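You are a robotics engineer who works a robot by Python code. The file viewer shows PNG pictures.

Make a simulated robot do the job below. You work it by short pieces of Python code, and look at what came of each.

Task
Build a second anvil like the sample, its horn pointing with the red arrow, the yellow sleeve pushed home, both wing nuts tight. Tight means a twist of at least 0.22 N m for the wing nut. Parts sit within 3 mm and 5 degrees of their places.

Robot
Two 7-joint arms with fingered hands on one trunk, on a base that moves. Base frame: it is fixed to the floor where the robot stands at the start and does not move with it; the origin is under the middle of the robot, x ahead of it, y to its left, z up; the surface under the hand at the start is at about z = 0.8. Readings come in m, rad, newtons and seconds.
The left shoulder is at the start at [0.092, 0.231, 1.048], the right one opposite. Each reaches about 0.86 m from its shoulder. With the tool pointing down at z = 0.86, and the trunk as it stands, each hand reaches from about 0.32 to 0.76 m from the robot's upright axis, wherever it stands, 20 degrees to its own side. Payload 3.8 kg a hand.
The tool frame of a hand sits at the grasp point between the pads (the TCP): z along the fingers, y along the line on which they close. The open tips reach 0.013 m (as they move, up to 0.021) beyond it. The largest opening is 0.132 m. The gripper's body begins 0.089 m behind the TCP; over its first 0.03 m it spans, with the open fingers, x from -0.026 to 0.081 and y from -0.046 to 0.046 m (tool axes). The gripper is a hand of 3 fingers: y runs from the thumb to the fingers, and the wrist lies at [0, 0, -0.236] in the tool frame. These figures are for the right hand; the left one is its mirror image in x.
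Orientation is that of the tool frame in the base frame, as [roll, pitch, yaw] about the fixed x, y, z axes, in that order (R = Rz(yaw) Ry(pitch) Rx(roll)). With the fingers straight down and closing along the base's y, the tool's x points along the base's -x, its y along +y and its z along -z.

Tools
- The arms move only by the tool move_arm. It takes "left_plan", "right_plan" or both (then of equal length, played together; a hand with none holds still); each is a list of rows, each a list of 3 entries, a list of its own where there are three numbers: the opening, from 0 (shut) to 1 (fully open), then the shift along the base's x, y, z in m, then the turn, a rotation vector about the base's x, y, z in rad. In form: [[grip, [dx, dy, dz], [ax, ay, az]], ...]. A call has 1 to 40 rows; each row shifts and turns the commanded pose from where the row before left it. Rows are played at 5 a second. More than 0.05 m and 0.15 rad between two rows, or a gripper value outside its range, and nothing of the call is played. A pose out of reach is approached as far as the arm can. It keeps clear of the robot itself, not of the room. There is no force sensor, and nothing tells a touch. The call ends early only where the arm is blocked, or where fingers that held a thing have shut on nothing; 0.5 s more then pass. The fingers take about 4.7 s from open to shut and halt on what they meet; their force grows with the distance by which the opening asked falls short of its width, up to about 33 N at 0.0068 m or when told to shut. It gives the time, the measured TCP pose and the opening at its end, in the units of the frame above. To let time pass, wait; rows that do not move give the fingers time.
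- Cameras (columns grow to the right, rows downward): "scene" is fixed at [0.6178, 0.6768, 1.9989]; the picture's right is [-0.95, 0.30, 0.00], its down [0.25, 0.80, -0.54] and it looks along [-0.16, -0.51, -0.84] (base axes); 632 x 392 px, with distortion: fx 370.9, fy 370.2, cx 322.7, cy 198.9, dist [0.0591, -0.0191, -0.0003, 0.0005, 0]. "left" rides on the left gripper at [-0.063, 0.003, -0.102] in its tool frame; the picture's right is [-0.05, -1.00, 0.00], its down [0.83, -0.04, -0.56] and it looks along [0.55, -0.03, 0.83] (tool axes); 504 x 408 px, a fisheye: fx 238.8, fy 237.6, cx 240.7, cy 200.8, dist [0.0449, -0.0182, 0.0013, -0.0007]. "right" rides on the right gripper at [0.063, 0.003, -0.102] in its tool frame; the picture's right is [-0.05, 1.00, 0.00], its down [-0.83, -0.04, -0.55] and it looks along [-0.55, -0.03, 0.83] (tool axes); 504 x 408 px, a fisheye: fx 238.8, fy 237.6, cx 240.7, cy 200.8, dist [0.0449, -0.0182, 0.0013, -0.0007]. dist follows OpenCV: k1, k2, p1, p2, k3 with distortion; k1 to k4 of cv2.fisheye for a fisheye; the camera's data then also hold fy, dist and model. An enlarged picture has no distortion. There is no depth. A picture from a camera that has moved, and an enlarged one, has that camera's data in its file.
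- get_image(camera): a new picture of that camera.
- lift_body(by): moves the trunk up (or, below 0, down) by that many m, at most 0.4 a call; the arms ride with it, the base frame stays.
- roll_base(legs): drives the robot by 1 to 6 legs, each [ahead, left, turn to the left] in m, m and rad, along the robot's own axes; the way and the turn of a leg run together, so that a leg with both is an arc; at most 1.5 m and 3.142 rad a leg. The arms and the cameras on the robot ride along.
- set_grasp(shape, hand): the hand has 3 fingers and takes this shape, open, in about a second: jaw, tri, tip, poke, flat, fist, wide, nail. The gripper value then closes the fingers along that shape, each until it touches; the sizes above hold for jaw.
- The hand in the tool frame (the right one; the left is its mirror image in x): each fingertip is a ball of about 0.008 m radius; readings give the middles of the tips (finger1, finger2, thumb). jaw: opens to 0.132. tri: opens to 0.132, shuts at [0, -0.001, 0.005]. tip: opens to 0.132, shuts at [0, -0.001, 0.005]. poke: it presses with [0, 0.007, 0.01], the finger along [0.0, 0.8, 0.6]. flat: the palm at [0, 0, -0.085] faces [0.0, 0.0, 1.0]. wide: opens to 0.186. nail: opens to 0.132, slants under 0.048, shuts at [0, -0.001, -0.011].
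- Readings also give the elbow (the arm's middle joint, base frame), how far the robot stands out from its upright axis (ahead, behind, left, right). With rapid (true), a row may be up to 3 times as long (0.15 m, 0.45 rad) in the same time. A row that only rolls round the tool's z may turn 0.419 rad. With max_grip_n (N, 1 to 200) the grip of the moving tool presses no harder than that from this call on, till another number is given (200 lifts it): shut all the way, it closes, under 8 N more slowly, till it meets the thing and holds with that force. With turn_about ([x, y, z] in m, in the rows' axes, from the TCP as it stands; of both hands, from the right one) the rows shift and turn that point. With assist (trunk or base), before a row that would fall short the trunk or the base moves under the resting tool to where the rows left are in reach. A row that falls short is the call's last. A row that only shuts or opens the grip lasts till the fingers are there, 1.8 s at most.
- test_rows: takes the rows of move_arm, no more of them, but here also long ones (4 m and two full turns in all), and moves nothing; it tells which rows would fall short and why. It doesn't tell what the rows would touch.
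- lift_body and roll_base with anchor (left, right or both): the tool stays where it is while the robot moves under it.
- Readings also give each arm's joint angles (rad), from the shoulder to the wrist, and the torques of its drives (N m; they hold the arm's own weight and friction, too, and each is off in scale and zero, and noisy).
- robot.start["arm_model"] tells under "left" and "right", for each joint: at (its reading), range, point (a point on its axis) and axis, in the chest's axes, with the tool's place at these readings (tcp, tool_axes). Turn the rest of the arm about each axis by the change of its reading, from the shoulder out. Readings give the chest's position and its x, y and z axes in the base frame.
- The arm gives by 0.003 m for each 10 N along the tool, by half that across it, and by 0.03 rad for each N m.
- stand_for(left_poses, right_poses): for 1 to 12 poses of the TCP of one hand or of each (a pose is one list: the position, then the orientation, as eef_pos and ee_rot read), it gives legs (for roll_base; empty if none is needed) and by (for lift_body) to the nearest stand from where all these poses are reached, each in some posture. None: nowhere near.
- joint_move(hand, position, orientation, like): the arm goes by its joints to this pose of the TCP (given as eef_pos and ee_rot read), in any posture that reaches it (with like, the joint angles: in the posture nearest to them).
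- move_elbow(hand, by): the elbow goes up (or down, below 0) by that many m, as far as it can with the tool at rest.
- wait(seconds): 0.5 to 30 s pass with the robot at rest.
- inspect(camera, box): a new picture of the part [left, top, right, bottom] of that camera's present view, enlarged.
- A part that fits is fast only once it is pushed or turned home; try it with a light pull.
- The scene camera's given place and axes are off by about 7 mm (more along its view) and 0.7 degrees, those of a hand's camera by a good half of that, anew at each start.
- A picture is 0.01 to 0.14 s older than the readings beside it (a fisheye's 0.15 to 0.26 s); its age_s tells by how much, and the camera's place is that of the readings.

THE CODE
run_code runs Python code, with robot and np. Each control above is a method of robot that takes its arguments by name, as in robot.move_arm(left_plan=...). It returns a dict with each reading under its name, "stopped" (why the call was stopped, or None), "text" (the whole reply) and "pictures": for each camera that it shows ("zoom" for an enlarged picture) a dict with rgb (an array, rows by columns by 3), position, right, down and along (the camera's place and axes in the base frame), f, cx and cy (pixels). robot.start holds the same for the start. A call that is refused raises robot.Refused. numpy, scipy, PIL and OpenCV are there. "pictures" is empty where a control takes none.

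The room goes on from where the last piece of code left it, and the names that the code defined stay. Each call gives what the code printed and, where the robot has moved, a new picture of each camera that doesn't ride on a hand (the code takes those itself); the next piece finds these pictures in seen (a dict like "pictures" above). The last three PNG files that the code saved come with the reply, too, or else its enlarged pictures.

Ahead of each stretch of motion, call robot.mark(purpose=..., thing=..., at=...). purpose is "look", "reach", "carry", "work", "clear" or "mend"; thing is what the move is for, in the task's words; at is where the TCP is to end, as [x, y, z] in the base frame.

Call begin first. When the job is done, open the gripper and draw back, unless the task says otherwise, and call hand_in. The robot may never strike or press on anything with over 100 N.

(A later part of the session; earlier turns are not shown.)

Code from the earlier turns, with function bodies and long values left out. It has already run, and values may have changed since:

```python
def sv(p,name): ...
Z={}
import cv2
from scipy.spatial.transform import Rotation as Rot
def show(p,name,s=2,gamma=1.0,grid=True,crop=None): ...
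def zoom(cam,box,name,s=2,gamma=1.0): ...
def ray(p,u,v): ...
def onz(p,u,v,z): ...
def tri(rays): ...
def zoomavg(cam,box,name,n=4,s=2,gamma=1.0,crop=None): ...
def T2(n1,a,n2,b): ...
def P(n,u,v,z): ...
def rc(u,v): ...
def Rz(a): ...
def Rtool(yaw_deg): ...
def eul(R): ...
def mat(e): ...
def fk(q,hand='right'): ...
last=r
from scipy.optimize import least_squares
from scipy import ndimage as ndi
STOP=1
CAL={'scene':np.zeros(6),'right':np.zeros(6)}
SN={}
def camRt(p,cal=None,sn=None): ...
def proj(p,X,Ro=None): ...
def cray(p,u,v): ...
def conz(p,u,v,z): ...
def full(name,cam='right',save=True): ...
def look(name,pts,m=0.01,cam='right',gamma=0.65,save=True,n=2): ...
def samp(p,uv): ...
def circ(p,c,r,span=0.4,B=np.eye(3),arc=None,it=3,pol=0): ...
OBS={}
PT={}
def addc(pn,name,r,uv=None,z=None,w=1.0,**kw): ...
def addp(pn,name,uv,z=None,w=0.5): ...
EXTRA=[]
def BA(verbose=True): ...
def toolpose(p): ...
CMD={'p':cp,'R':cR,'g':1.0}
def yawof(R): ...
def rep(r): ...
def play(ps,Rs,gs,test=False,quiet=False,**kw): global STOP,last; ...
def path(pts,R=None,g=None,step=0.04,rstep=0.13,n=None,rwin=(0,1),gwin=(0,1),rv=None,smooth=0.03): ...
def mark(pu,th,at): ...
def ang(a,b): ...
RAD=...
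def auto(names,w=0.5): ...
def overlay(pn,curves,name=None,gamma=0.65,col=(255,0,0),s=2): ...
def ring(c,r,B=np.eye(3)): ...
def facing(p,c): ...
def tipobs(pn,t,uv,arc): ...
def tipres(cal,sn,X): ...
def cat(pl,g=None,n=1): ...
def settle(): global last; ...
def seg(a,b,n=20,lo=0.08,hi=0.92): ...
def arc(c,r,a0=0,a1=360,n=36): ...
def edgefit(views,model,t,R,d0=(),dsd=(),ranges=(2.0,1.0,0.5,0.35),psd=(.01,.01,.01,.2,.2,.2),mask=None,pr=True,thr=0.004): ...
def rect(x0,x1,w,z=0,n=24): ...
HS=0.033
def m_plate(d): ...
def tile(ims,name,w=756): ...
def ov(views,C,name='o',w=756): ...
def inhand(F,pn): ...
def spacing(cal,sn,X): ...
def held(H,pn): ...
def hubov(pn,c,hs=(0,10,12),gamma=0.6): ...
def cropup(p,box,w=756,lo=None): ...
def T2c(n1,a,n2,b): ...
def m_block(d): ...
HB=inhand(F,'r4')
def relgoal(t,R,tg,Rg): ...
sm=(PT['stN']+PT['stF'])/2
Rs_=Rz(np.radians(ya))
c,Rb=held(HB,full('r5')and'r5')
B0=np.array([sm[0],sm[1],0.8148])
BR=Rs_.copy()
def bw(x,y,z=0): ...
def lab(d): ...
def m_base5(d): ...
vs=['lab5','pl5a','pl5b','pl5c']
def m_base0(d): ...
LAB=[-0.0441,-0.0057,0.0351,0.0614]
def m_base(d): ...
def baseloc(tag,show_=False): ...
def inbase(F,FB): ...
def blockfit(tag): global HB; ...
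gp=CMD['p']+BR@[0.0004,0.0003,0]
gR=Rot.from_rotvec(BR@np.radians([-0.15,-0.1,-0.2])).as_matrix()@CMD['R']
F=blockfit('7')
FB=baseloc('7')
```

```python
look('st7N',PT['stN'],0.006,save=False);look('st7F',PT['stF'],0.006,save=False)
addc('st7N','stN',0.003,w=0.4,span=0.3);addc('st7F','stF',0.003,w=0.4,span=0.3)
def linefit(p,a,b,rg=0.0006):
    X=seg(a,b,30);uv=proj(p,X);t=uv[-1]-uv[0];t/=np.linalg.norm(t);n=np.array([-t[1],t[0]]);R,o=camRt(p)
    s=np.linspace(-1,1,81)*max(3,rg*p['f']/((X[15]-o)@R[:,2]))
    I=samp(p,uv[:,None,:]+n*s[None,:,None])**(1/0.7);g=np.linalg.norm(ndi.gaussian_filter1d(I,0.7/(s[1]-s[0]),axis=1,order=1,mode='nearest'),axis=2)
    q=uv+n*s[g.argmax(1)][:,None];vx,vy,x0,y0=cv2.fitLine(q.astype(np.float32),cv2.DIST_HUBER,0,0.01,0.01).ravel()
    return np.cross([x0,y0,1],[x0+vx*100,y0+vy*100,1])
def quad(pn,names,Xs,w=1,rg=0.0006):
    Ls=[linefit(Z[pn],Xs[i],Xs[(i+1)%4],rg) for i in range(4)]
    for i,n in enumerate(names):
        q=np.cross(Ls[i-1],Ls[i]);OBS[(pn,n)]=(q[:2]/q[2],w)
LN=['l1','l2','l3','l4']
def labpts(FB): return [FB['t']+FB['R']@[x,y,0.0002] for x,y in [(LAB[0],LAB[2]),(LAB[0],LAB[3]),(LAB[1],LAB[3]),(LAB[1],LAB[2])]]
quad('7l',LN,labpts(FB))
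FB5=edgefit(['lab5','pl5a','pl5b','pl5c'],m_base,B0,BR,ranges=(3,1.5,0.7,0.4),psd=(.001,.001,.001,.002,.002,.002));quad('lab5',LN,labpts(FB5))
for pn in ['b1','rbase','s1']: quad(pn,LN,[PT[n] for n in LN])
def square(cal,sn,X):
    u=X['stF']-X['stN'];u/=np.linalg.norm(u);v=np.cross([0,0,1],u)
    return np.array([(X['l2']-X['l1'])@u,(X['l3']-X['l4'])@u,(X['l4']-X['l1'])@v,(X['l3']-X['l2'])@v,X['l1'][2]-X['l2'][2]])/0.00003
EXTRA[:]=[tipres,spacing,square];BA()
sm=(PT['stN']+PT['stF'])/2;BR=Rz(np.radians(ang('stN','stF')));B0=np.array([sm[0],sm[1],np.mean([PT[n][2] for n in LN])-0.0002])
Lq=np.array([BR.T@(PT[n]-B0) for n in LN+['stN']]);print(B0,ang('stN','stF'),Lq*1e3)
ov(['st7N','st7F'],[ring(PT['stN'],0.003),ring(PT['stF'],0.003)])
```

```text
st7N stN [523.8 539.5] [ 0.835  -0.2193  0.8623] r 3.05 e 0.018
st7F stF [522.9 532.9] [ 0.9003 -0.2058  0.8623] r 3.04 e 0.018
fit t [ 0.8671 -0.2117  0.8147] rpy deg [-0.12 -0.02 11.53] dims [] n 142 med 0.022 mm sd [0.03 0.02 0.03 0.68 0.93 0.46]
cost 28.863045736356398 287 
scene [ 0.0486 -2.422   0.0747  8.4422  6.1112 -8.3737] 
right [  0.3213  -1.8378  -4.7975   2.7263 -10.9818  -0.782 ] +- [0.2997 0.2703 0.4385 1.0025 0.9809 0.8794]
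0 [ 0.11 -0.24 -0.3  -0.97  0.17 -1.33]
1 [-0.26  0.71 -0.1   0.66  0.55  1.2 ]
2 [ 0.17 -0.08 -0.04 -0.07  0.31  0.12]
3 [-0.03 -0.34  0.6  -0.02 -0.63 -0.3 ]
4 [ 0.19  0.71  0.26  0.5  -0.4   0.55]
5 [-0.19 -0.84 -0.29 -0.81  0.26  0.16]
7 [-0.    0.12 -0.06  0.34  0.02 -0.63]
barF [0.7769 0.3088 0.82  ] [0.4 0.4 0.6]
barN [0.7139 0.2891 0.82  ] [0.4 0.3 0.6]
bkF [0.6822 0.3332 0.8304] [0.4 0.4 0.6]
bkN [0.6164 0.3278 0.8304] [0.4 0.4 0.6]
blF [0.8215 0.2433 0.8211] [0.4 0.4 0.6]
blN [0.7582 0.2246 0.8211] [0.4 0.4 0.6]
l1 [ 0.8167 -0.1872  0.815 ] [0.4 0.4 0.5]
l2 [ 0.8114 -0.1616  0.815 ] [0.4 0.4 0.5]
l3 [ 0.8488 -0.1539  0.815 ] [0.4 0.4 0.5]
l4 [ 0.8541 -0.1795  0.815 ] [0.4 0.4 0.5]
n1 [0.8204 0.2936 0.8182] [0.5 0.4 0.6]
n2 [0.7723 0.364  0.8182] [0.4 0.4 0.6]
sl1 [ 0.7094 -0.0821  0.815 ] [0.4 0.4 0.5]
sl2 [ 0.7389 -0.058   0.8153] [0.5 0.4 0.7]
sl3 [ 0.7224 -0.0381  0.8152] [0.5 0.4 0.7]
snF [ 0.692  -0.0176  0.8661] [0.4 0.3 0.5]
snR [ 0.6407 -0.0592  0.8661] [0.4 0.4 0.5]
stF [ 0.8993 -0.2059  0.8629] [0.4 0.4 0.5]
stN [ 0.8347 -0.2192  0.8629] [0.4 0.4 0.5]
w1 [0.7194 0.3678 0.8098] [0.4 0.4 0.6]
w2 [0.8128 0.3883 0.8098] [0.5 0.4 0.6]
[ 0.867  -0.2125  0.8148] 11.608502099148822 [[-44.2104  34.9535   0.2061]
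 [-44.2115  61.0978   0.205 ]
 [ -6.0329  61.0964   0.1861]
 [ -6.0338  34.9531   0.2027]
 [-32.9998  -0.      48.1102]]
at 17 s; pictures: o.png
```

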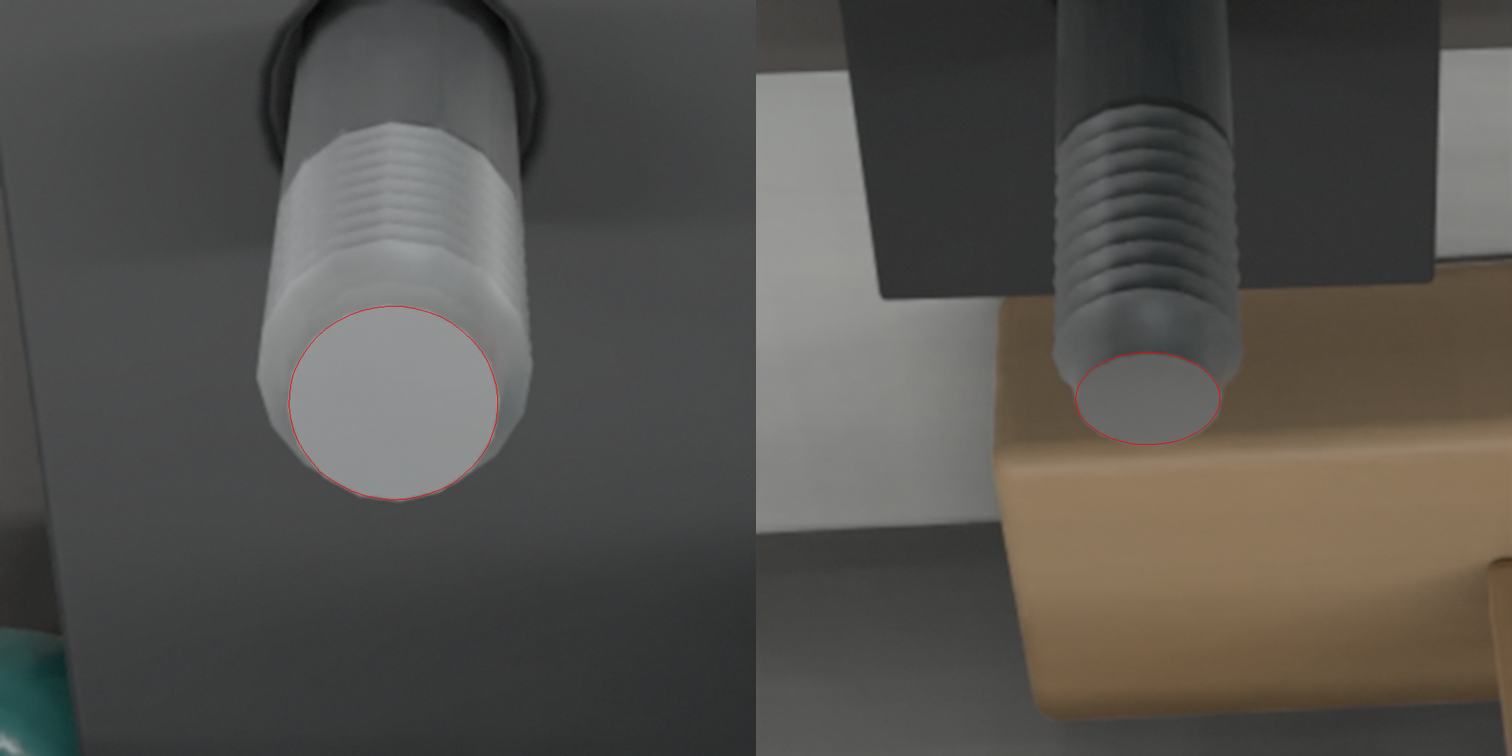

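```python
LAB=[-0.0442,-0.00603,0.03495,0.0611]
def m_b(d): return m_base5(LAB+[0.065,d[0]])[:6]
FB=edgefit(['7l','7a','7c'],m_b,B0,BR,[0.08],[.001],ranges=(1,0.5,0.4),psd=(.0001,.0001,.00002,.0005,.0005,.001))
PW=FB['d'][0]
def m_base(d): return m_base5(LAB+[0.065,PW])[:6]
tp,tR=toolpose(Z['r7']);tips=[tp+tR@np.array(t) for t in last['right_fingertips']]
look('scf',[tp+[0,0,0.03],tp-[0,0,0.02]],0.03,cam='scene',save=False)
overlay('scf',[ring(t,0.008,facing(Z['scf'],t)) for t in tips])
look('th7',tips[2]+tR@[0,-0.008,-0.005],0.018,save=False);look('fi7',[t+tR@[0,0.008,-0.005] for t in tips[:2]],0.016,save=False)
ov(['th7','fi7'],[ring(t,0.008,facing(Z['th7'],t)) for t in tips])
```

```text
fit t [ 0.867  -0.2126  0.8149] rpy deg [-0.07  0.03 11.64] dims [79.67] n 101 med 0.049 mm sd [0.03 0.02 0.02 0.4  0.45 0.5 ]
at 17 s; pictures: scf.png, o.png
```

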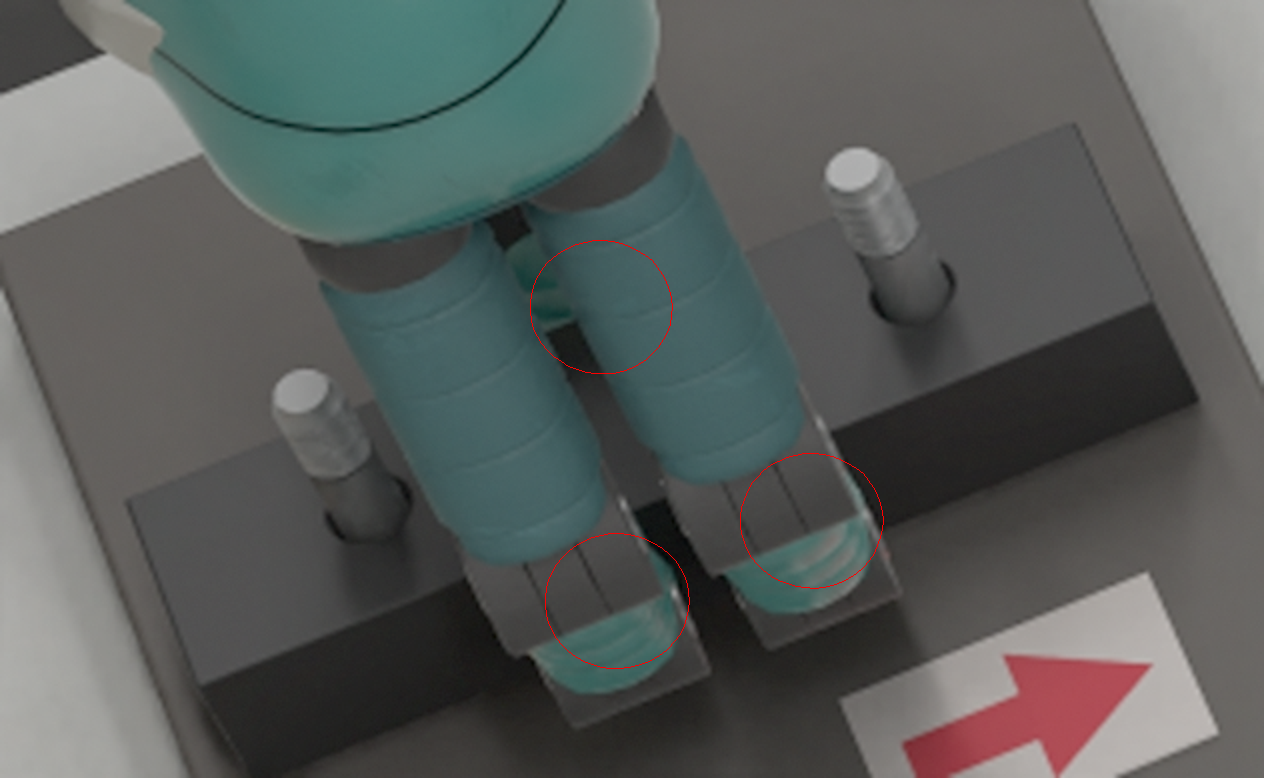

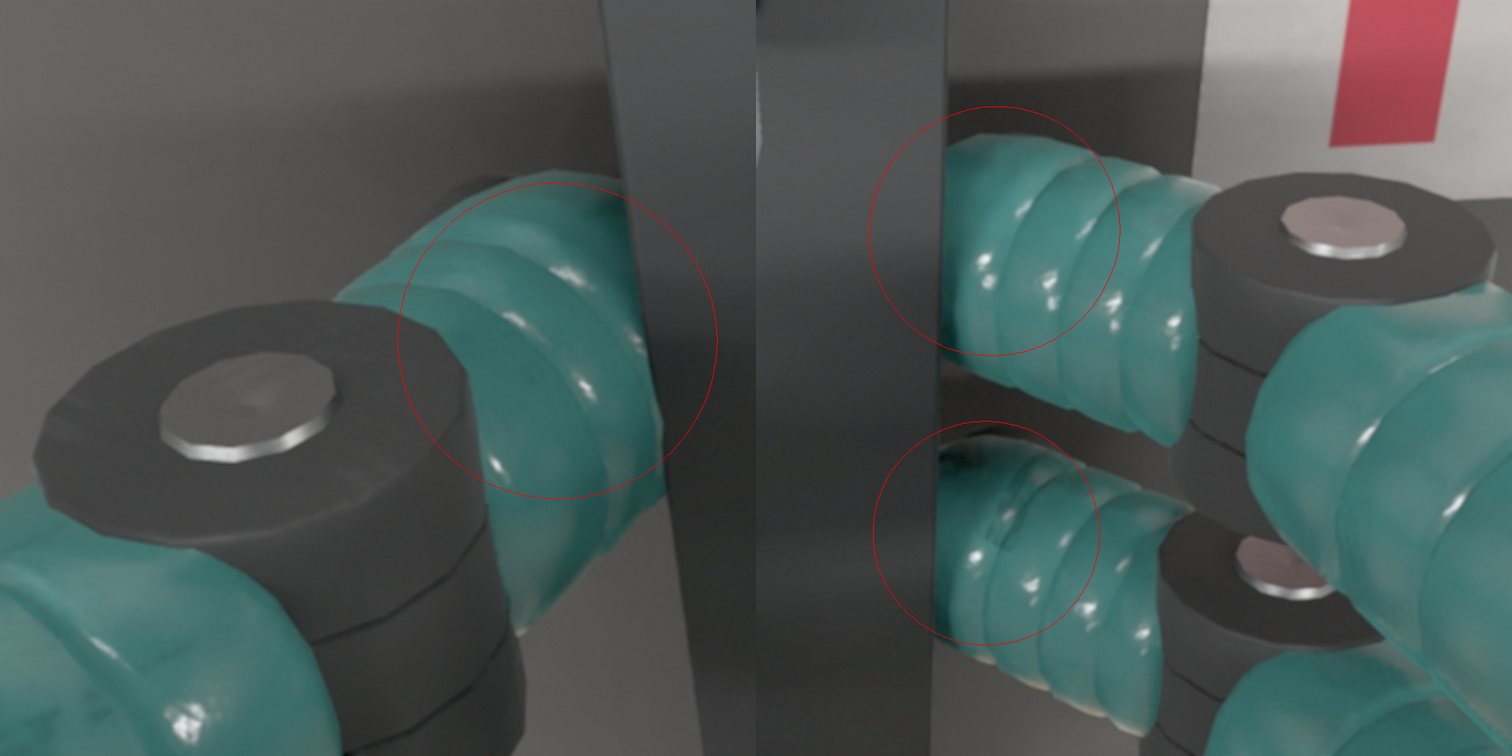

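```python
p0=CMD['p']-[0,0,0.001]
play([p0],[CMD['R']],[0],quiet=True)
mark('clear','black block',[p0[0],p0[1],0.89])
play([p0],[CMD['R']],[0.33],quiet=True)
yb=ang('barN','barF');gb=PT['barN']+Rz(np.radians(yb))@[-0.002,0,0];gb[2]=0.8207;print(yb,gb)
mark('reach','grey horn bar',gb)
pl=path([[p0[0],p0[1],0.90],[0.83,-0.10,0.92],[0.74,0.2,0.91],[gb[0],gb[1],0.875],[gb[0],gb[1],0.842]],Rtool(yb),0.30,step=0.044,rwin=(0.2,0.85),gwin=(0.5,0.6),smooth=0.025)
play(*cat(pl,n=3))
full('r8');auto(['barN','barF','n1']);BA(False);print(SN[STOP]*1e3,toolpose(Z['r8']))
```

```text
17.33282017951775 [0.712  0.2885 0.8207]
t 22.7 stopped None | pos [0.7105 0.2882 0.8408] err mm [-1.5 -0.3 -1.2] rot err mrad [-2.  1. -2.] yaw 17.2 w 0.0383
   q [2.204, 1.29, -1.58, 1.82, 1.801, -1.426, -0.136] tau [14.11, 4.57, 7.37, -0.97, -0.06, 0.07, 0.04] tips [[0.0119, 0.0278, 0.0058], [-0.0121, 0.0277, 0.0063], [-0.0003, -0.0295, 0.0038]]
barN_10 barN [538.7 538.1] [0.7145 0.2905 0.82  ] r 4.85 e 0.035
barF_10 barF [526.9 518.8] [0.7775 0.3101 0.82  ] r 4.79 e 0.036
n1_10 n1 [525.  516.2] [0.821  0.2948 0.8182] r 4.27 e 0.015
cost 32.883841770990756 299 
scene [ 0.0465 -2.3777 -0.2849  8.3351  6.1888 -8.1892] 
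right [  0.3437  -1.8836  -4.8425   2.5123 -11.0217  -0.7053] +- [0.2974 0.2702 0.4403 0.9901 0.9582 0.8479]
[-0.357  -0.9664 -0.0525 -0.54    0.0429 -0.087 ] (array([0.7122, 0.2903, 0.8414]), array([[-0.9556, -0.2947, -0.0004],
       [-0.2947,  0.9556, -0.0013],
       [ 0.0008, -0.0011, -1.    ]]))
at 23 s; pictures: scene, r8.png
```

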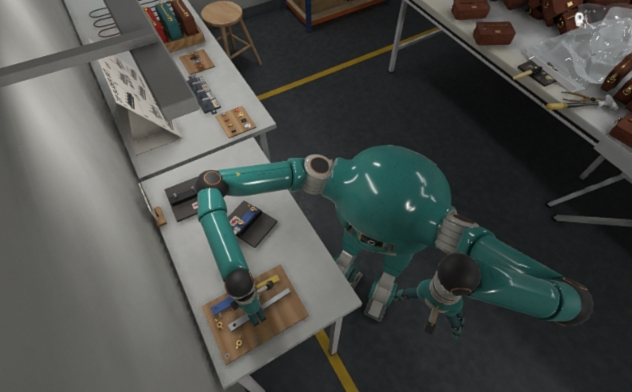

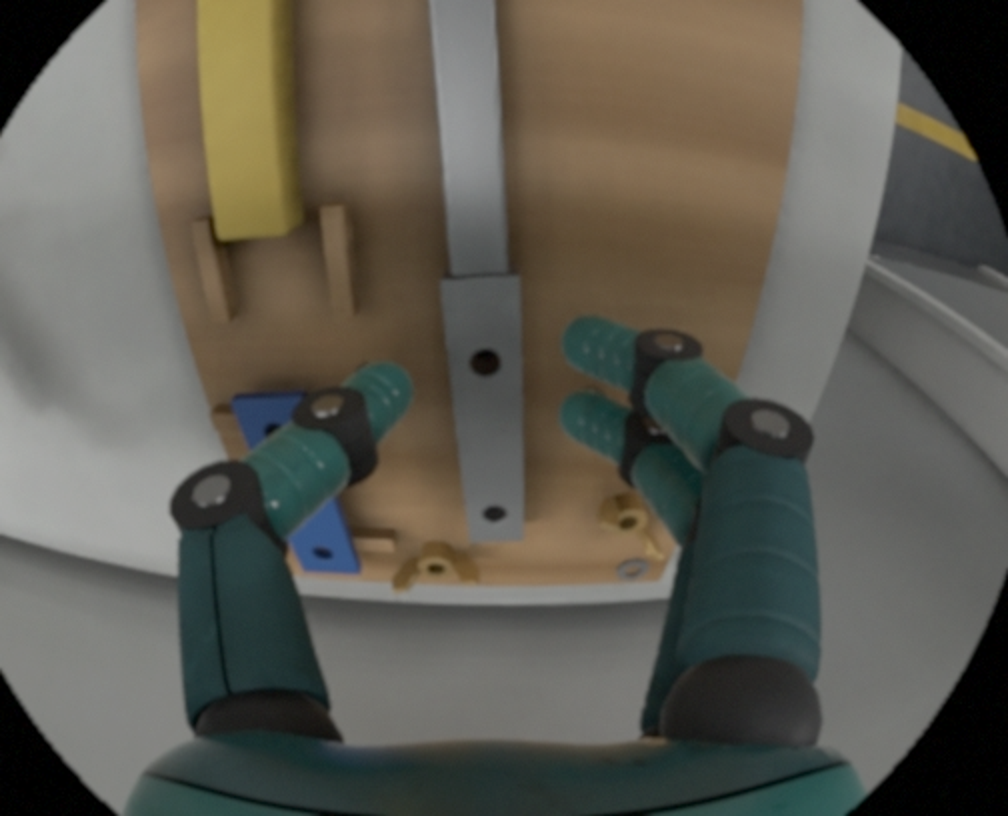

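```python
import inspect as _i
tp,tR=toolpose(Z['r8']);ft=last['right_fingertips'];tips=[tp+tR@np.array(t) for t in ft]
look('th8',tips[2],0.012,save=False);look('fi8',tips[:2],0.012,save=False)
Z['th8']['stop']=Z['fi8']['stop']=None
ov(['th8','fi8'],[ring(t,0.008,facing(Z['th8'],t)) for t in tips])
for pn,t,a in [('th8',tips[2],(-100,25)),('fi8',tips[0],(125,270)),('fi8',tips[1],(130,260))]:
    Bf=facing(Z[pn],t);q,c,r_,e=circ(Z[pn],t,0.0078,span=0.3,B=Bf,arc=a);print(pn,Bf.T@(c-t)*1e3,r_*1e3,e)
auto(['blF','w2'])
```

```text
th8 [ 1.1112 -0.4003  0.    ] 8.232345497954205 0.049749960646873655
fi8 [-0.1001  0.8527  0.    ] 7.433650410320575 0.04349184310973014
fi8 [ 0.0066  0.3909 -0.    ] 7.45487978395634 0.04336788202994246
blF_10 blF [510.4 504.3] [0.8216 0.2436 0.8211] r 4.76 e 0.052
w2_10 w2 [498.  506.4] [0.8128 0.3885 0.8099] r 8.02 e 0.021
at 23 s; pictures: o.png
```

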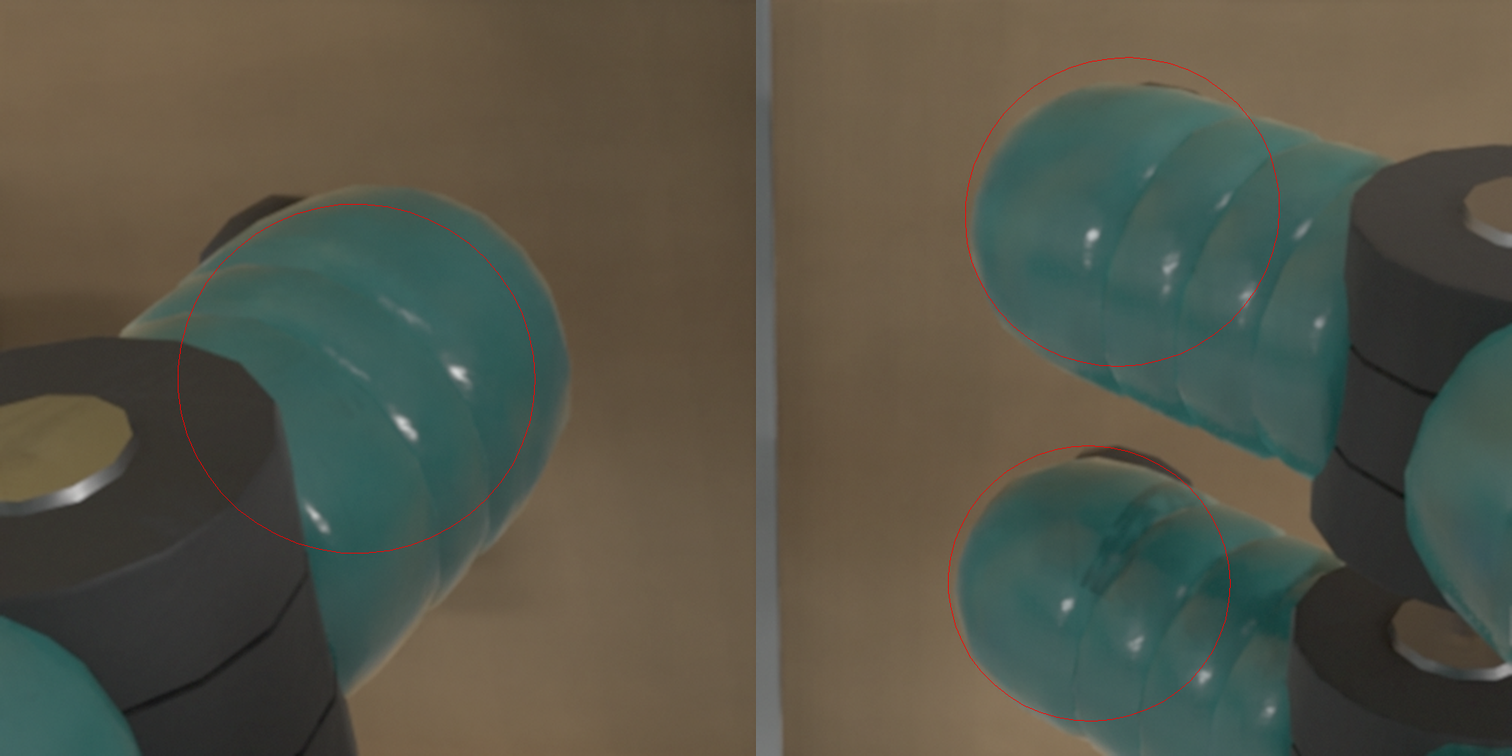

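```python
def loc(names,w=0.5,span=0.45):
    # this stop's true tool pose from known round features
    ob=[]
    for n in names:
        pn='%s_%d'%(n,STOP);p=look(pn,PT[n],0.012,save=False,n=1);best=None
        for dx,dy in [(0,0),(.0015,0),(-.0015,0),(0,.0015),(0,-.0015)]:
            q,c,r,e=circ(p,PT[n]+[dx,dy,0],RAD[n],span=0.25 if n[0]=='w' else span);sc_=e+abs(r-RAD[n])*1e3
            if best is None or sc_<best[0]:best=(sc_,q)
            if sc_<0.15:break
        if best[0]<0.3: ob.append((p,n,best[1]))
        else: print('skip',n,best[0])
    s=least_squares(lambda x:np.concatenate([(proj(p,PT[n],camRt(p,CAL,{STOP:x}))-q)/1.0 for p,n,q in ob]+[x/np.array([.001]*3+[.0012]*3)]),np.zeros(6),x_scale=1e-3)
    SN[STOP]=s.x;return truetool(p)
def truetool(p):
    tp,tR=toolpose(p);s=SN.get(p['stop'],np.zeros(6));dR=Rot.from_rotvec(s[3:]).as_matrix();o=np.array(p['position']);tp=o+s[:3]+dR@(tp-o);tR=dR@tR
    print('seen tool',tp,'minus cmd mm',np.round((tp-CMD['p'])*1e3,2),'rot mrad',np.round(Rot.from_matrix(tR@CMD['R'].T).as_rotvec()*1e3,1));return tp,tR
BA(False);truetool(Z['r8'])
gb=gb+[0,-0.0005,0]
play(*cat(path([gb],step=0.008),n=3))
loc(['barN','barF','n1']);full('r9')
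```

```text
cost 32.997072814715125 303 
scene [ 0.0465 -2.4138 -0.2855  8.2966  6.1886 -8.1608] 
right [  0.3451  -1.8853  -4.8441   2.5053 -11.0358  -0.6791] +- [0.2953 0.2689 0.4401 0.9661 0.9352 0.8328]
seen tool [0.7118 0.2892 0.8413] minus cmd mm [-0.16  0.71 -0.66] rot mrad [-1.8  0.5 -3.5]
t 24.3 stopped None | pos [0.7102 0.2888 0.8223] err mm [-1.8  0.8  1.6] rot err mrad [ 1.  3. -3.] yaw 17.2 w 0.0385
   q [2.166, 1.286, -1.587, 1.831, 1.77, -1.389, -0.129] tau [11.61, 3.73, 6.24, -0.9, 0.0, 0.09, -0.02] tips [[0.0117, 0.0285, 0.0051], [-0.0116, 0.0283, 0.0045], [-0.0003, -0.0295, 0.0038]]
seen tool [0.7117 0.2885 0.8225] minus cmd mm [-0.33  0.47  1.77] rot mrad [ 2.9  0.2 -2.8]
at 24 s; pictures: scene, r9.png
```

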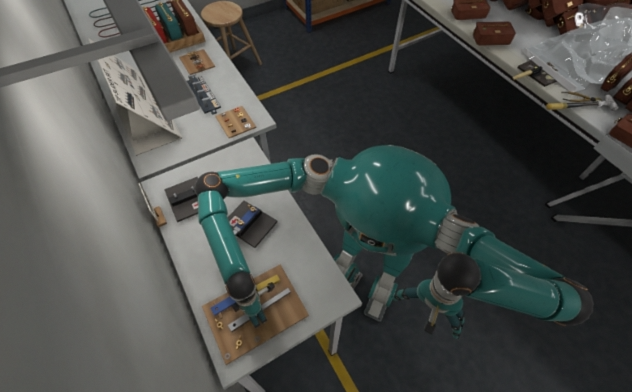

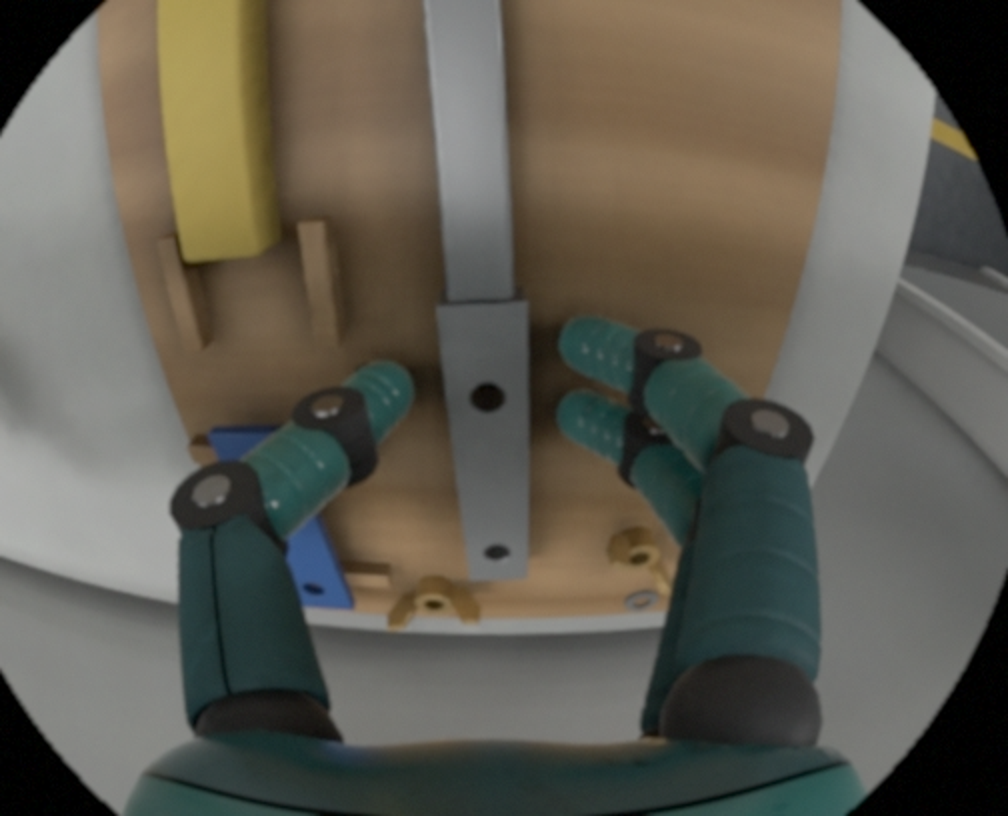

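```python
g=CMD['p'].copy();g[2]=0.823
play([g,g,g],[CMD['R']]*3,[0.3,0,0],max_grip_n=24)
loc(['n1','w2','blF']);full('r10')
def m_bar(d):  # origin: middle between the holes, on top; horn to -x
    x1,x0,w,r=d[:4]
    return rect(-x0,x1,w)[:2]+[seg([x1,-w/2,0],[x1,w/2,0],14)]+[arc([s*HS,0,-0.0002],r) for s in(-1,1)]+[seg([-x0-0.003,s*d[4]/2,-0.002],[-0.12,s*d[4]/2,-0.002],24) for s in(-1,1)]
cb=(PT['barN']+PT['barF'])/2;Rb=Rz(np.radians(yb))
def barlook(tag,c,Rb):
    vs=[tag+s for s in 'xyz']
    look(vs[0],[c+Rb@[-0.06,0,0],c+Rb@[-0.02,0,0]],0.013,save=False);look(vs[1],[c+Rb@[0.05,0,0],c+Rb@[0.0,0,0]],0.013,save=False);look(vs[2],[c+Rb@[-0.115,0,0],c+Rb@[-0.075,0,0]],0.012,save=False);return vs
vs=barlook('10',cb,Rb)
F10=edgefit(vs,m_bar,cb,Rb,[0.05,0.06,0.022,0.0048,0.016],[.001,.001,.001,.0002,.001],ranges=(1.2,0.7,0.4,0.3));HR=inhand(F10,'r10')
ov(vs,F10['C'],w=600)
```

```text
t 26.1 stopped None | pos [0.7103 0.2884 0.8227] err mm [-1.7  0.4 -0.3] rot err mrad [-3.  0. -2.] yaw 17.2 w 0.0182
   q [2.168, 1.286, -1.587, 1.831, 1.772, -1.393, -0.129] tau [14.05, 4.74, 7.35, -1.07, -0.03, 0.23, 0.04] tips [[0.0121, 0.0175, 0.005], [-0.011, 0.0171, 0.0055], [-0.0005, -0.0156, 0.0024]]
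seen tool [0.7116 0.2879 0.8227] minus cmd mm [-0.35 -0.11 -0.31] rot mrad [-1.  -1.  -2.2]
fit t [0.7446 0.299  0.8212] rpy deg [-0.48  0.36 17.2 ] dims [49.89 60.   21.84  4.76 15.26] n 179 med 0.053 mm sd [0.35 0.02 0.41 4.17 3.93 0.2 ]
in hand t mm [34.77  0.88 -1.51] rpy [-0.41  0.4  -0.  ]
at 26 s; pictures: scene, r10.png, o.png
```

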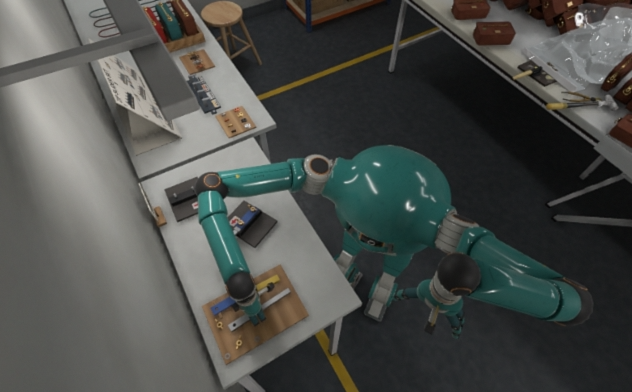

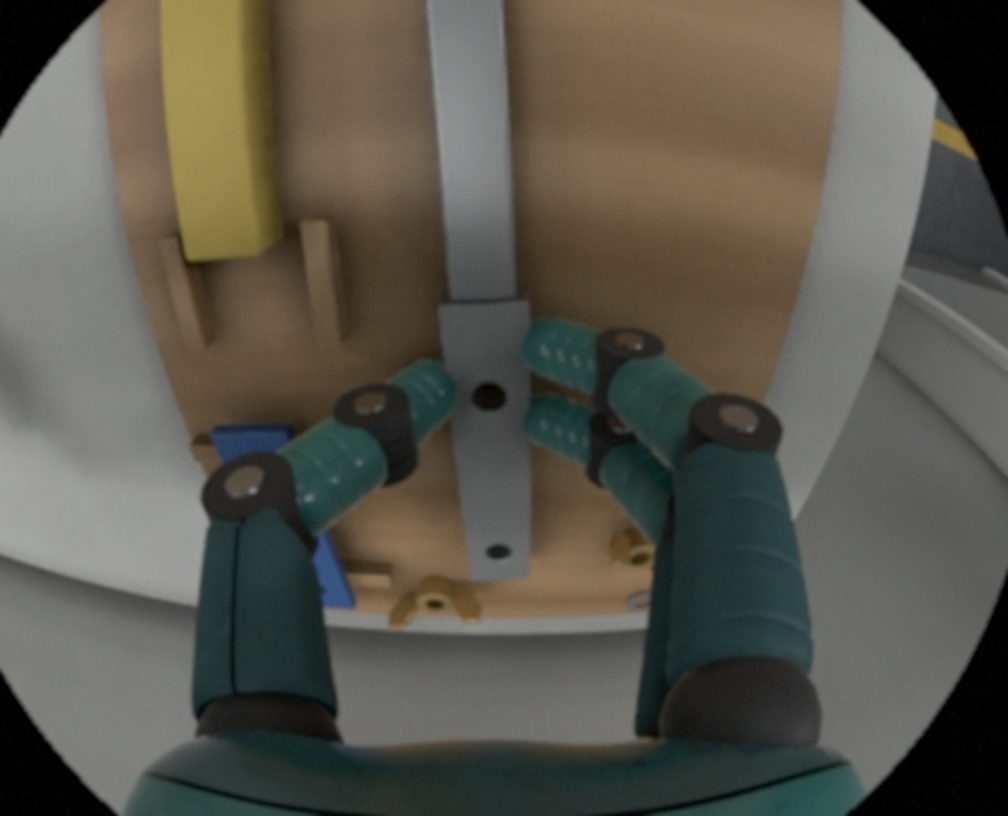

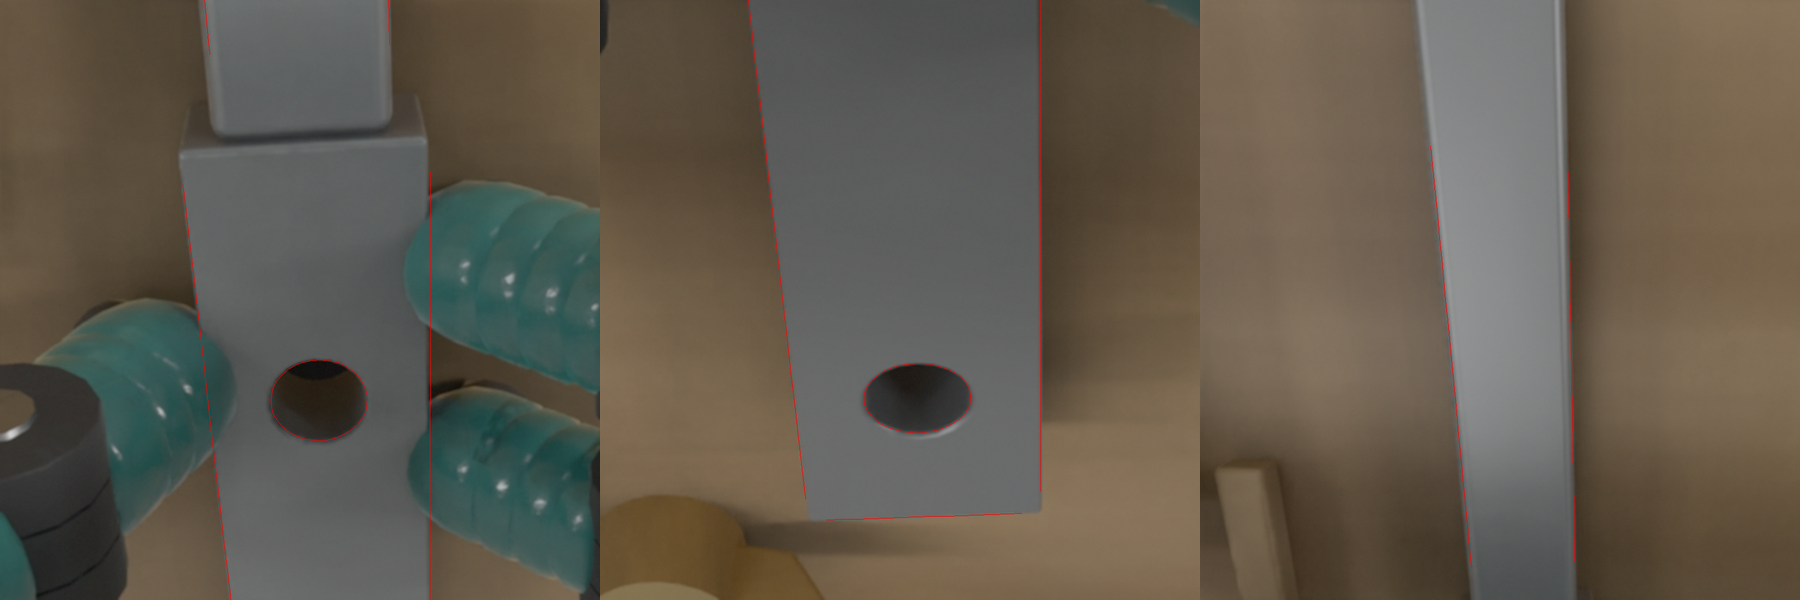

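```python
mark('carry','grey horn bar',bw(-0.035,-0.001,0.0365))
g=CMD['p'].copy()
play([g+[0,0,z] for z in (0.003,0.008,0.014,0.018,0.018)],[CMD['R']]*5,[0]*5,max_grip_n=20)
def barfit(tag,rg=(1.5,0.8,0.4,0.3)):
    global HR
    full('r'+tag,save=False);c,Rb=held(HR,'r'+tag);vs=barlook(tag,c,Rb)
    F=edgefit(vs,m_bar,c,Rb,F10['d'],[.0001,.0001,.00003,.0002,.0001],ranges=rg);HR=inhand(F,'r'+tag);ov(vs,F['C'],w=600);return F
HR0=HR;F=barfit('11')
```

```text
t 27.4 stopped None | pos [0.7105 0.289  0.8418] err mm [-1.5  1.   0.8] rot err mrad [-2. -1. -2.] yaw 17.2 w 0.0182
   q [2.192, 1.293, -1.566, 1.822, 1.794, -1.433, -0.136] tau [15.21, 3.93, 8.31, -1.25, -0.04, 0.03, 0.01] tips [[0.0121, 0.0175, 0.005], [-0.011, 0.0171, 0.0055], [-0.0001, -0.0161, 0.0037]]
fit t [0.7463 0.2997 0.8395] rpy deg [ 1.51 -1.83 17.29] dims [50.09 60.   21.89  4.85 14.93] n 180 med 0.065 mm sd [0.14 0.01 0.17 5.15 1.76 0.25]
in hand t mm [35.23  0.66 -1.16] rpy [ 1.66 -1.81  0.02]
at 27 s; pictures: scene, o.png
```

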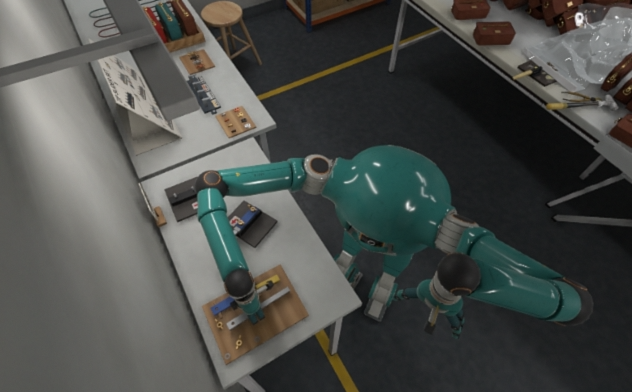

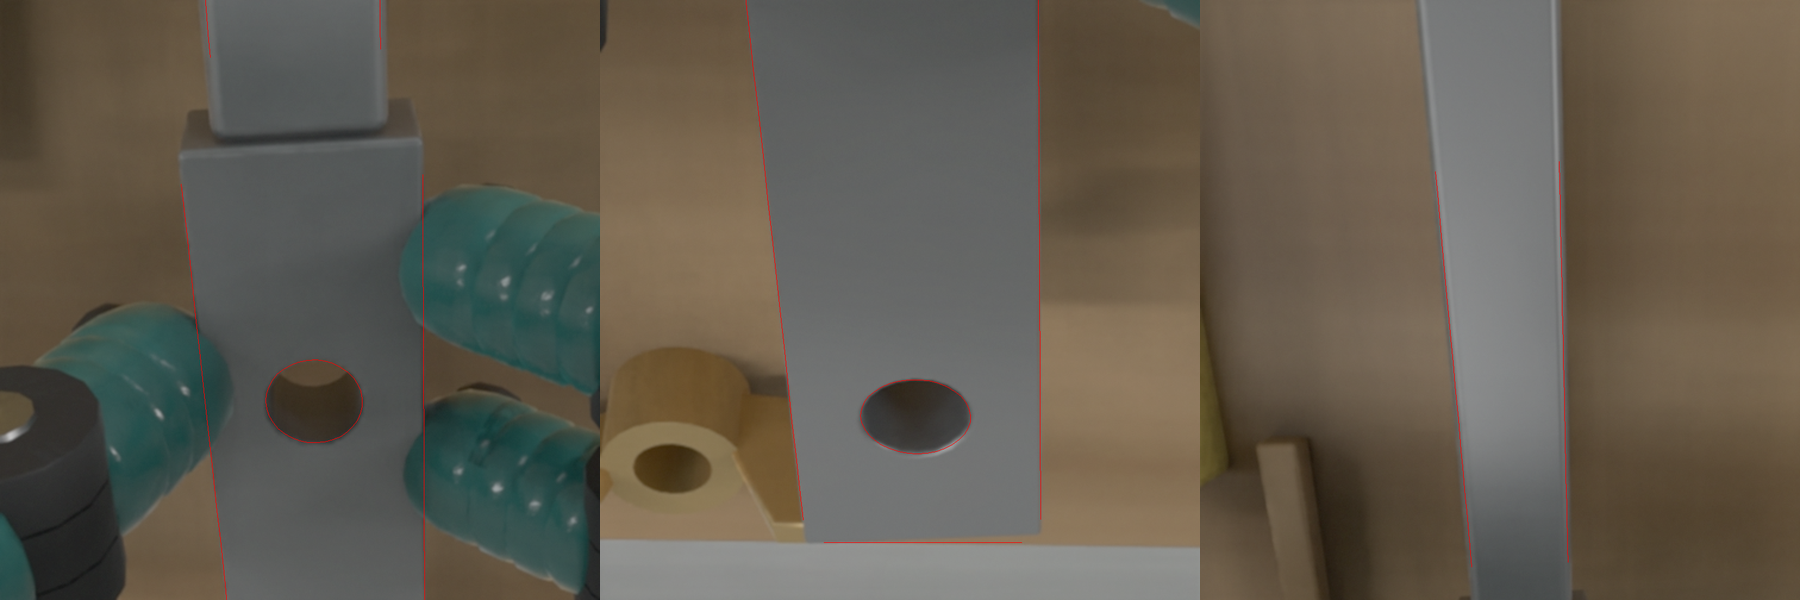

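```python
def m_bar(d):
    x1,x0,w,r=d[:4]
    return rect(-x0,x1,w)+[arc([s*HS,0,-0.0002],r) for s in(-1,1)]+[seg([-x0-0.003,s*d[4]/2,-0.002],[-0.12,s*d[4]/2,-0.002],12) for s in(-1,1)]
F10=edgefit(['10x','10y','10z'],m_bar,cb+[0,0,0.0002],Rz(np.radians(yb)),[0.05,0.057,0.022,0.0048,0.0157],[.001,.001,.001,.0002,.0001],ranges=(1.2,0.7,0.4,0.3),psd=(.001,.001,.00002,.001,.0002,.01));HR0=inhand(F10,'r10')
hv=bw(-0.035,-0.0008,0.048+0.012+0.0025+0.009);p0=CMD['p'];ya=ang('stN','stF')
pl=path([[p0[0],p0[1],0.875],[0.735,0.19,0.925],[0.815,-0.12,0.925],hv+[0,0,0.02],hv],Rtool(ya),step=0.036,rwin=(0.1,0.9),smooth=0.03)
play(*cat(pl,n=3))
F=barfit('12');FB=baseloc('12',True);inbase(F,FB)
```

```text
fit t [0.7454 0.2992 0.8203] rpy deg [-0.01 -0.01 17.31] dims [49.91 56.72 21.98  4.82 15.86] n 158 med 0.057 mm sd [0.03 0.01 0.02 0.98 0.19 0.26]
in hand t mm [35.56  0.81 -2.4 ] rpy [0.06 0.03 0.1 ]
t 31.6 stopped None | pos [ 0.8324 -0.2205  0.8885] err mm [-0.5 -0.2  2.2] rot err mrad [-2.  6.  4.] yaw 11.8 w 0.0182
   q [2.264, 2.447, -1.707, 1.621, 1.719, -1.686, -1.375] tau [-1.38, -2.61, 8.28, -0.34, -0.07, -0.04, 0.05] tips [[0.0121, 0.0175, 0.005], [-0.011, 0.0171, 0.0055], [-0.0001, -0.0161, 0.0037]]
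fit t [ 0.8664 -0.2112  0.8861] rpy deg [-0.82 -1.68 11.92] dims [49.76 56.61 21.97  4.87 15.91] n 162 med 0.038 mm sd [0.13 0.01 0.16 3.93 1.72 0.21]
in hand t mm [35.22  0.66 -1.04] rpy [-0.79 -1.82 -0.04]
fit t [ 0.8676 -0.2107  0.8146] rpy deg [-0.17  0.06 11.68] dims [] n 83 med 0.018 mm sd [0.05 0.04 0.05 0.96 1.26 0.67]
in base mm [-1.33 -0.55 71.51] rpy [-0.64 -1.75  0.23]
at 32 s; pictures: scene, o.png, ob.png
```

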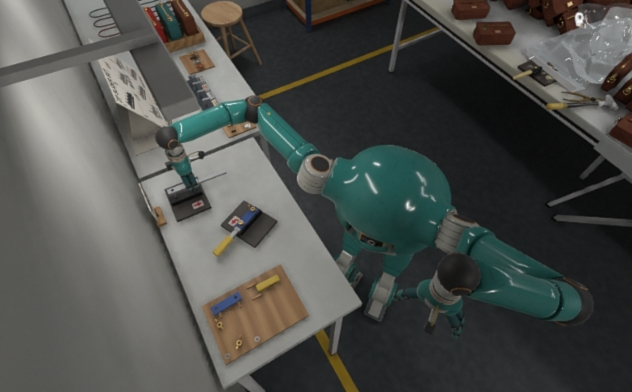

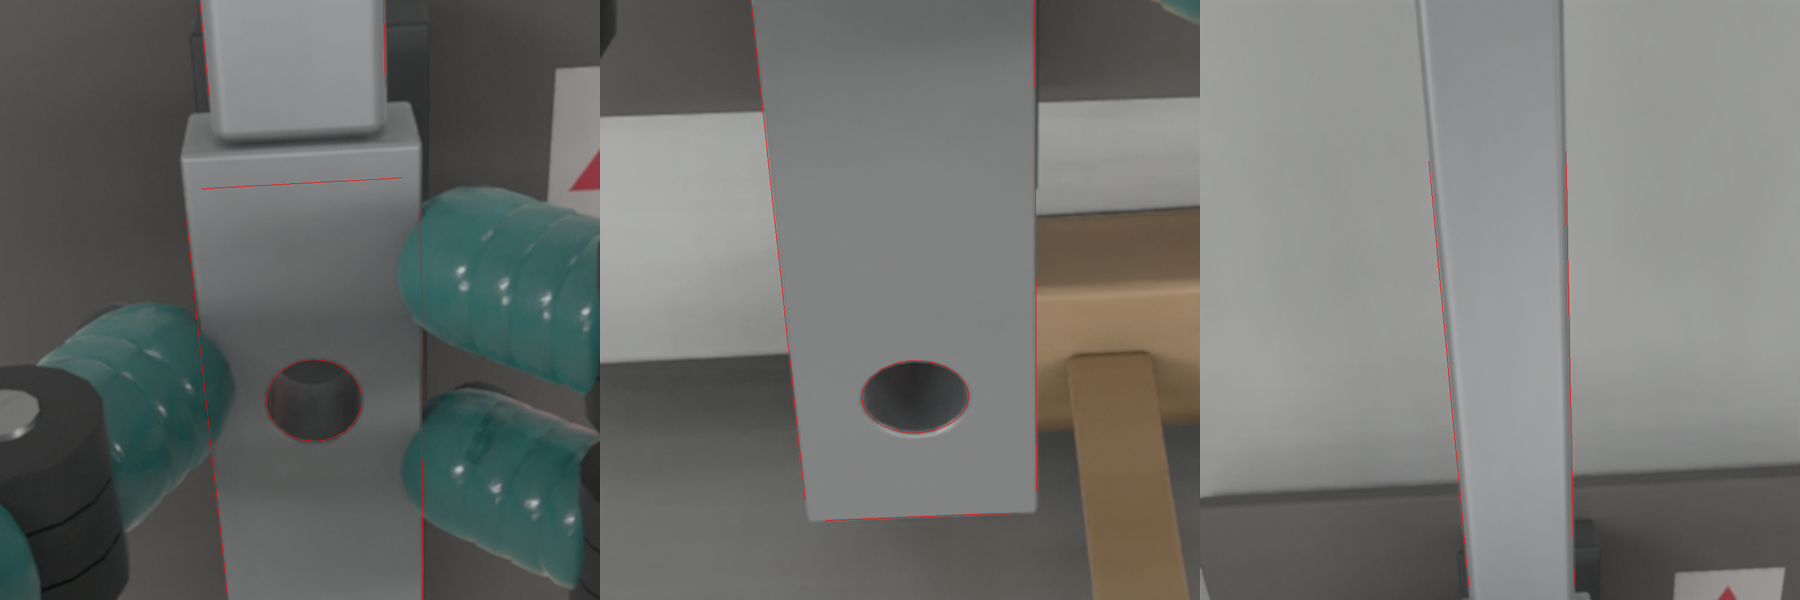

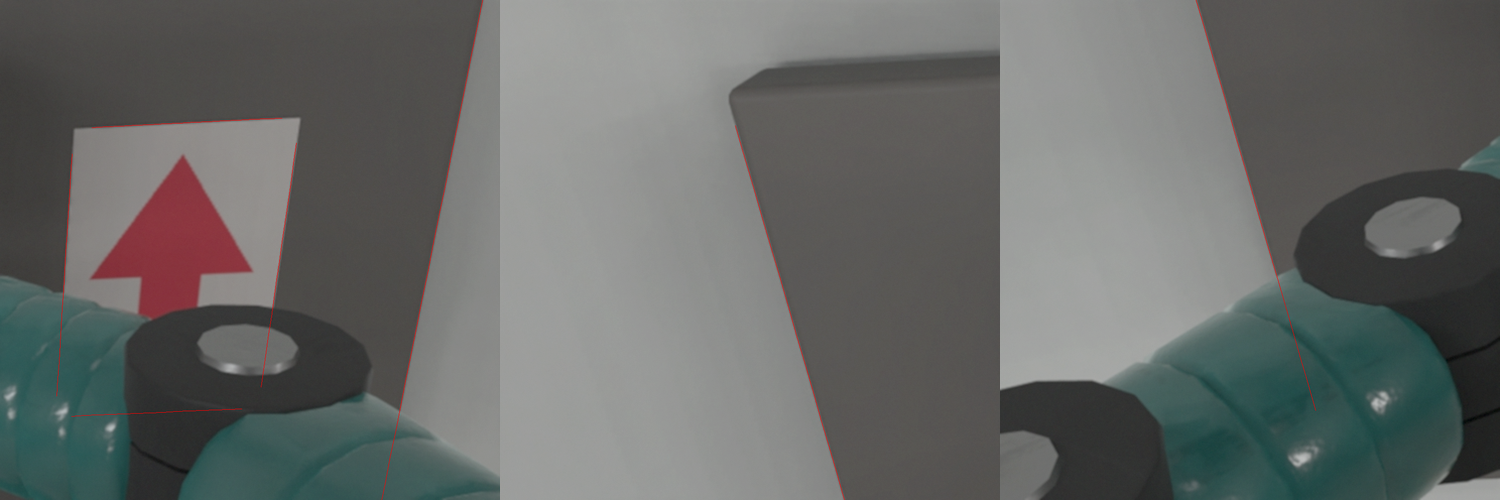

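```python
F10=edgefit(['10x','10y','10z'],m_bar,cb+[0,0,0.0002],Rz(np.radians(yb)),[0.05,0.060,0.022,0.0048,0.0157],[.001,.001,.001,.0002,.0001],ranges=(1.2,0.7,0.4,0.3),psd=(.001,.001,.00002,.001,.0002,.01))
F2=edgefit(['12x','12y','12z'],m_bar,F['t'],F['R'],F10['d'],[.0001,.0002,.00003,.0002,.0001],ranges=(0.6,0.4,0.3));t2,e2=inbase(F2,FB)
assert abs(t2[0]+0.00133)<0.0005
gp,gR=relgoal((F['t']+F2['t'])/2,F['R'],FB['t']+FB['R']@[0,0,0.060],FB['R']);print(gp-CMD['p'])
R1=Rot.from_rotvec(Rot.from_matrix(gR@CMD['R'].T).as_rotvec()*0.6).as_matrix()@CMD['R']
ps=[gp+[0,0,z] for z in (0.008,0.005,0.002,-0.001,-0.004,-0.006,-0.006,-0.006)]
play(ps,[R1]+[gR]*7,[0]*8)
F=barfit('13');FB=baseloc('13');inbase(F,FB)
```

```text
fit t [0.7454 0.2992 0.8203] rpy deg [-0.01 -0.01 17.3 ] dims [49.91 60.31 21.99  4.81 15.8 ] n 167 med 0.047 mm sd [0.03 0.01 0.02 0.98 0.19 0.26]
fit t [ 0.8664 -0.2112  0.8861] rpy deg [-0.81 -1.68 11.93] dims [49.77 60.14 21.97  4.87 15.86] n 168 med 0.031 mm sd [0.13 0.01 0.16 3.8  1.65 0.2 ]
in base mm [-1.33 -0.55 71.51] rpy [-0.63 -1.75  0.24]
[ 0.0012  0.0009 -0.0105]
t 33.3 stopped None | pos [ 0.8335 -0.2189  0.8696] err mm [-0.6  0.5 -0.3] rot err mrad [4. 2. 1.] yaw 11.4 w 0.0182
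   q [2.262, 2.426, -1.766, 1.595, 1.74, -1.651, -1.381] tau [-0.26, -1.77, 8.65, -0.62, -0.06, 0.15, 0.01] tips [[0.0121, 0.0175, 0.005], [-0.011, 0.0171, 0.0055], [-0.0001, -0.0161, 0.0037]]
fit t [ 0.8678 -0.2108  0.8689] rpy deg [-0.04  0.03 11.41] dims [49.79 60.16 21.99  4.83 15.87] n 168 med 0.037 mm sd [0.12 0.01 0.15 3.85 1.61 0.2 ]
in hand t mm [35.21  0.71 -1.19] rpy [-0.87 -1.7   0.01]
fit t [ 0.8672 -0.2114  0.8152] rpy deg [-0.18  0.05 11.61] dims [] n 72 med 0.014 mm sd [0.05 0.04 0.05 1.03 1.27 0.75]
in base mm [ 0.67  0.35 53.72] rpy [ 0.14 -0.03 -0.2 ]
at 33 s; pictures: scene, o.png
```

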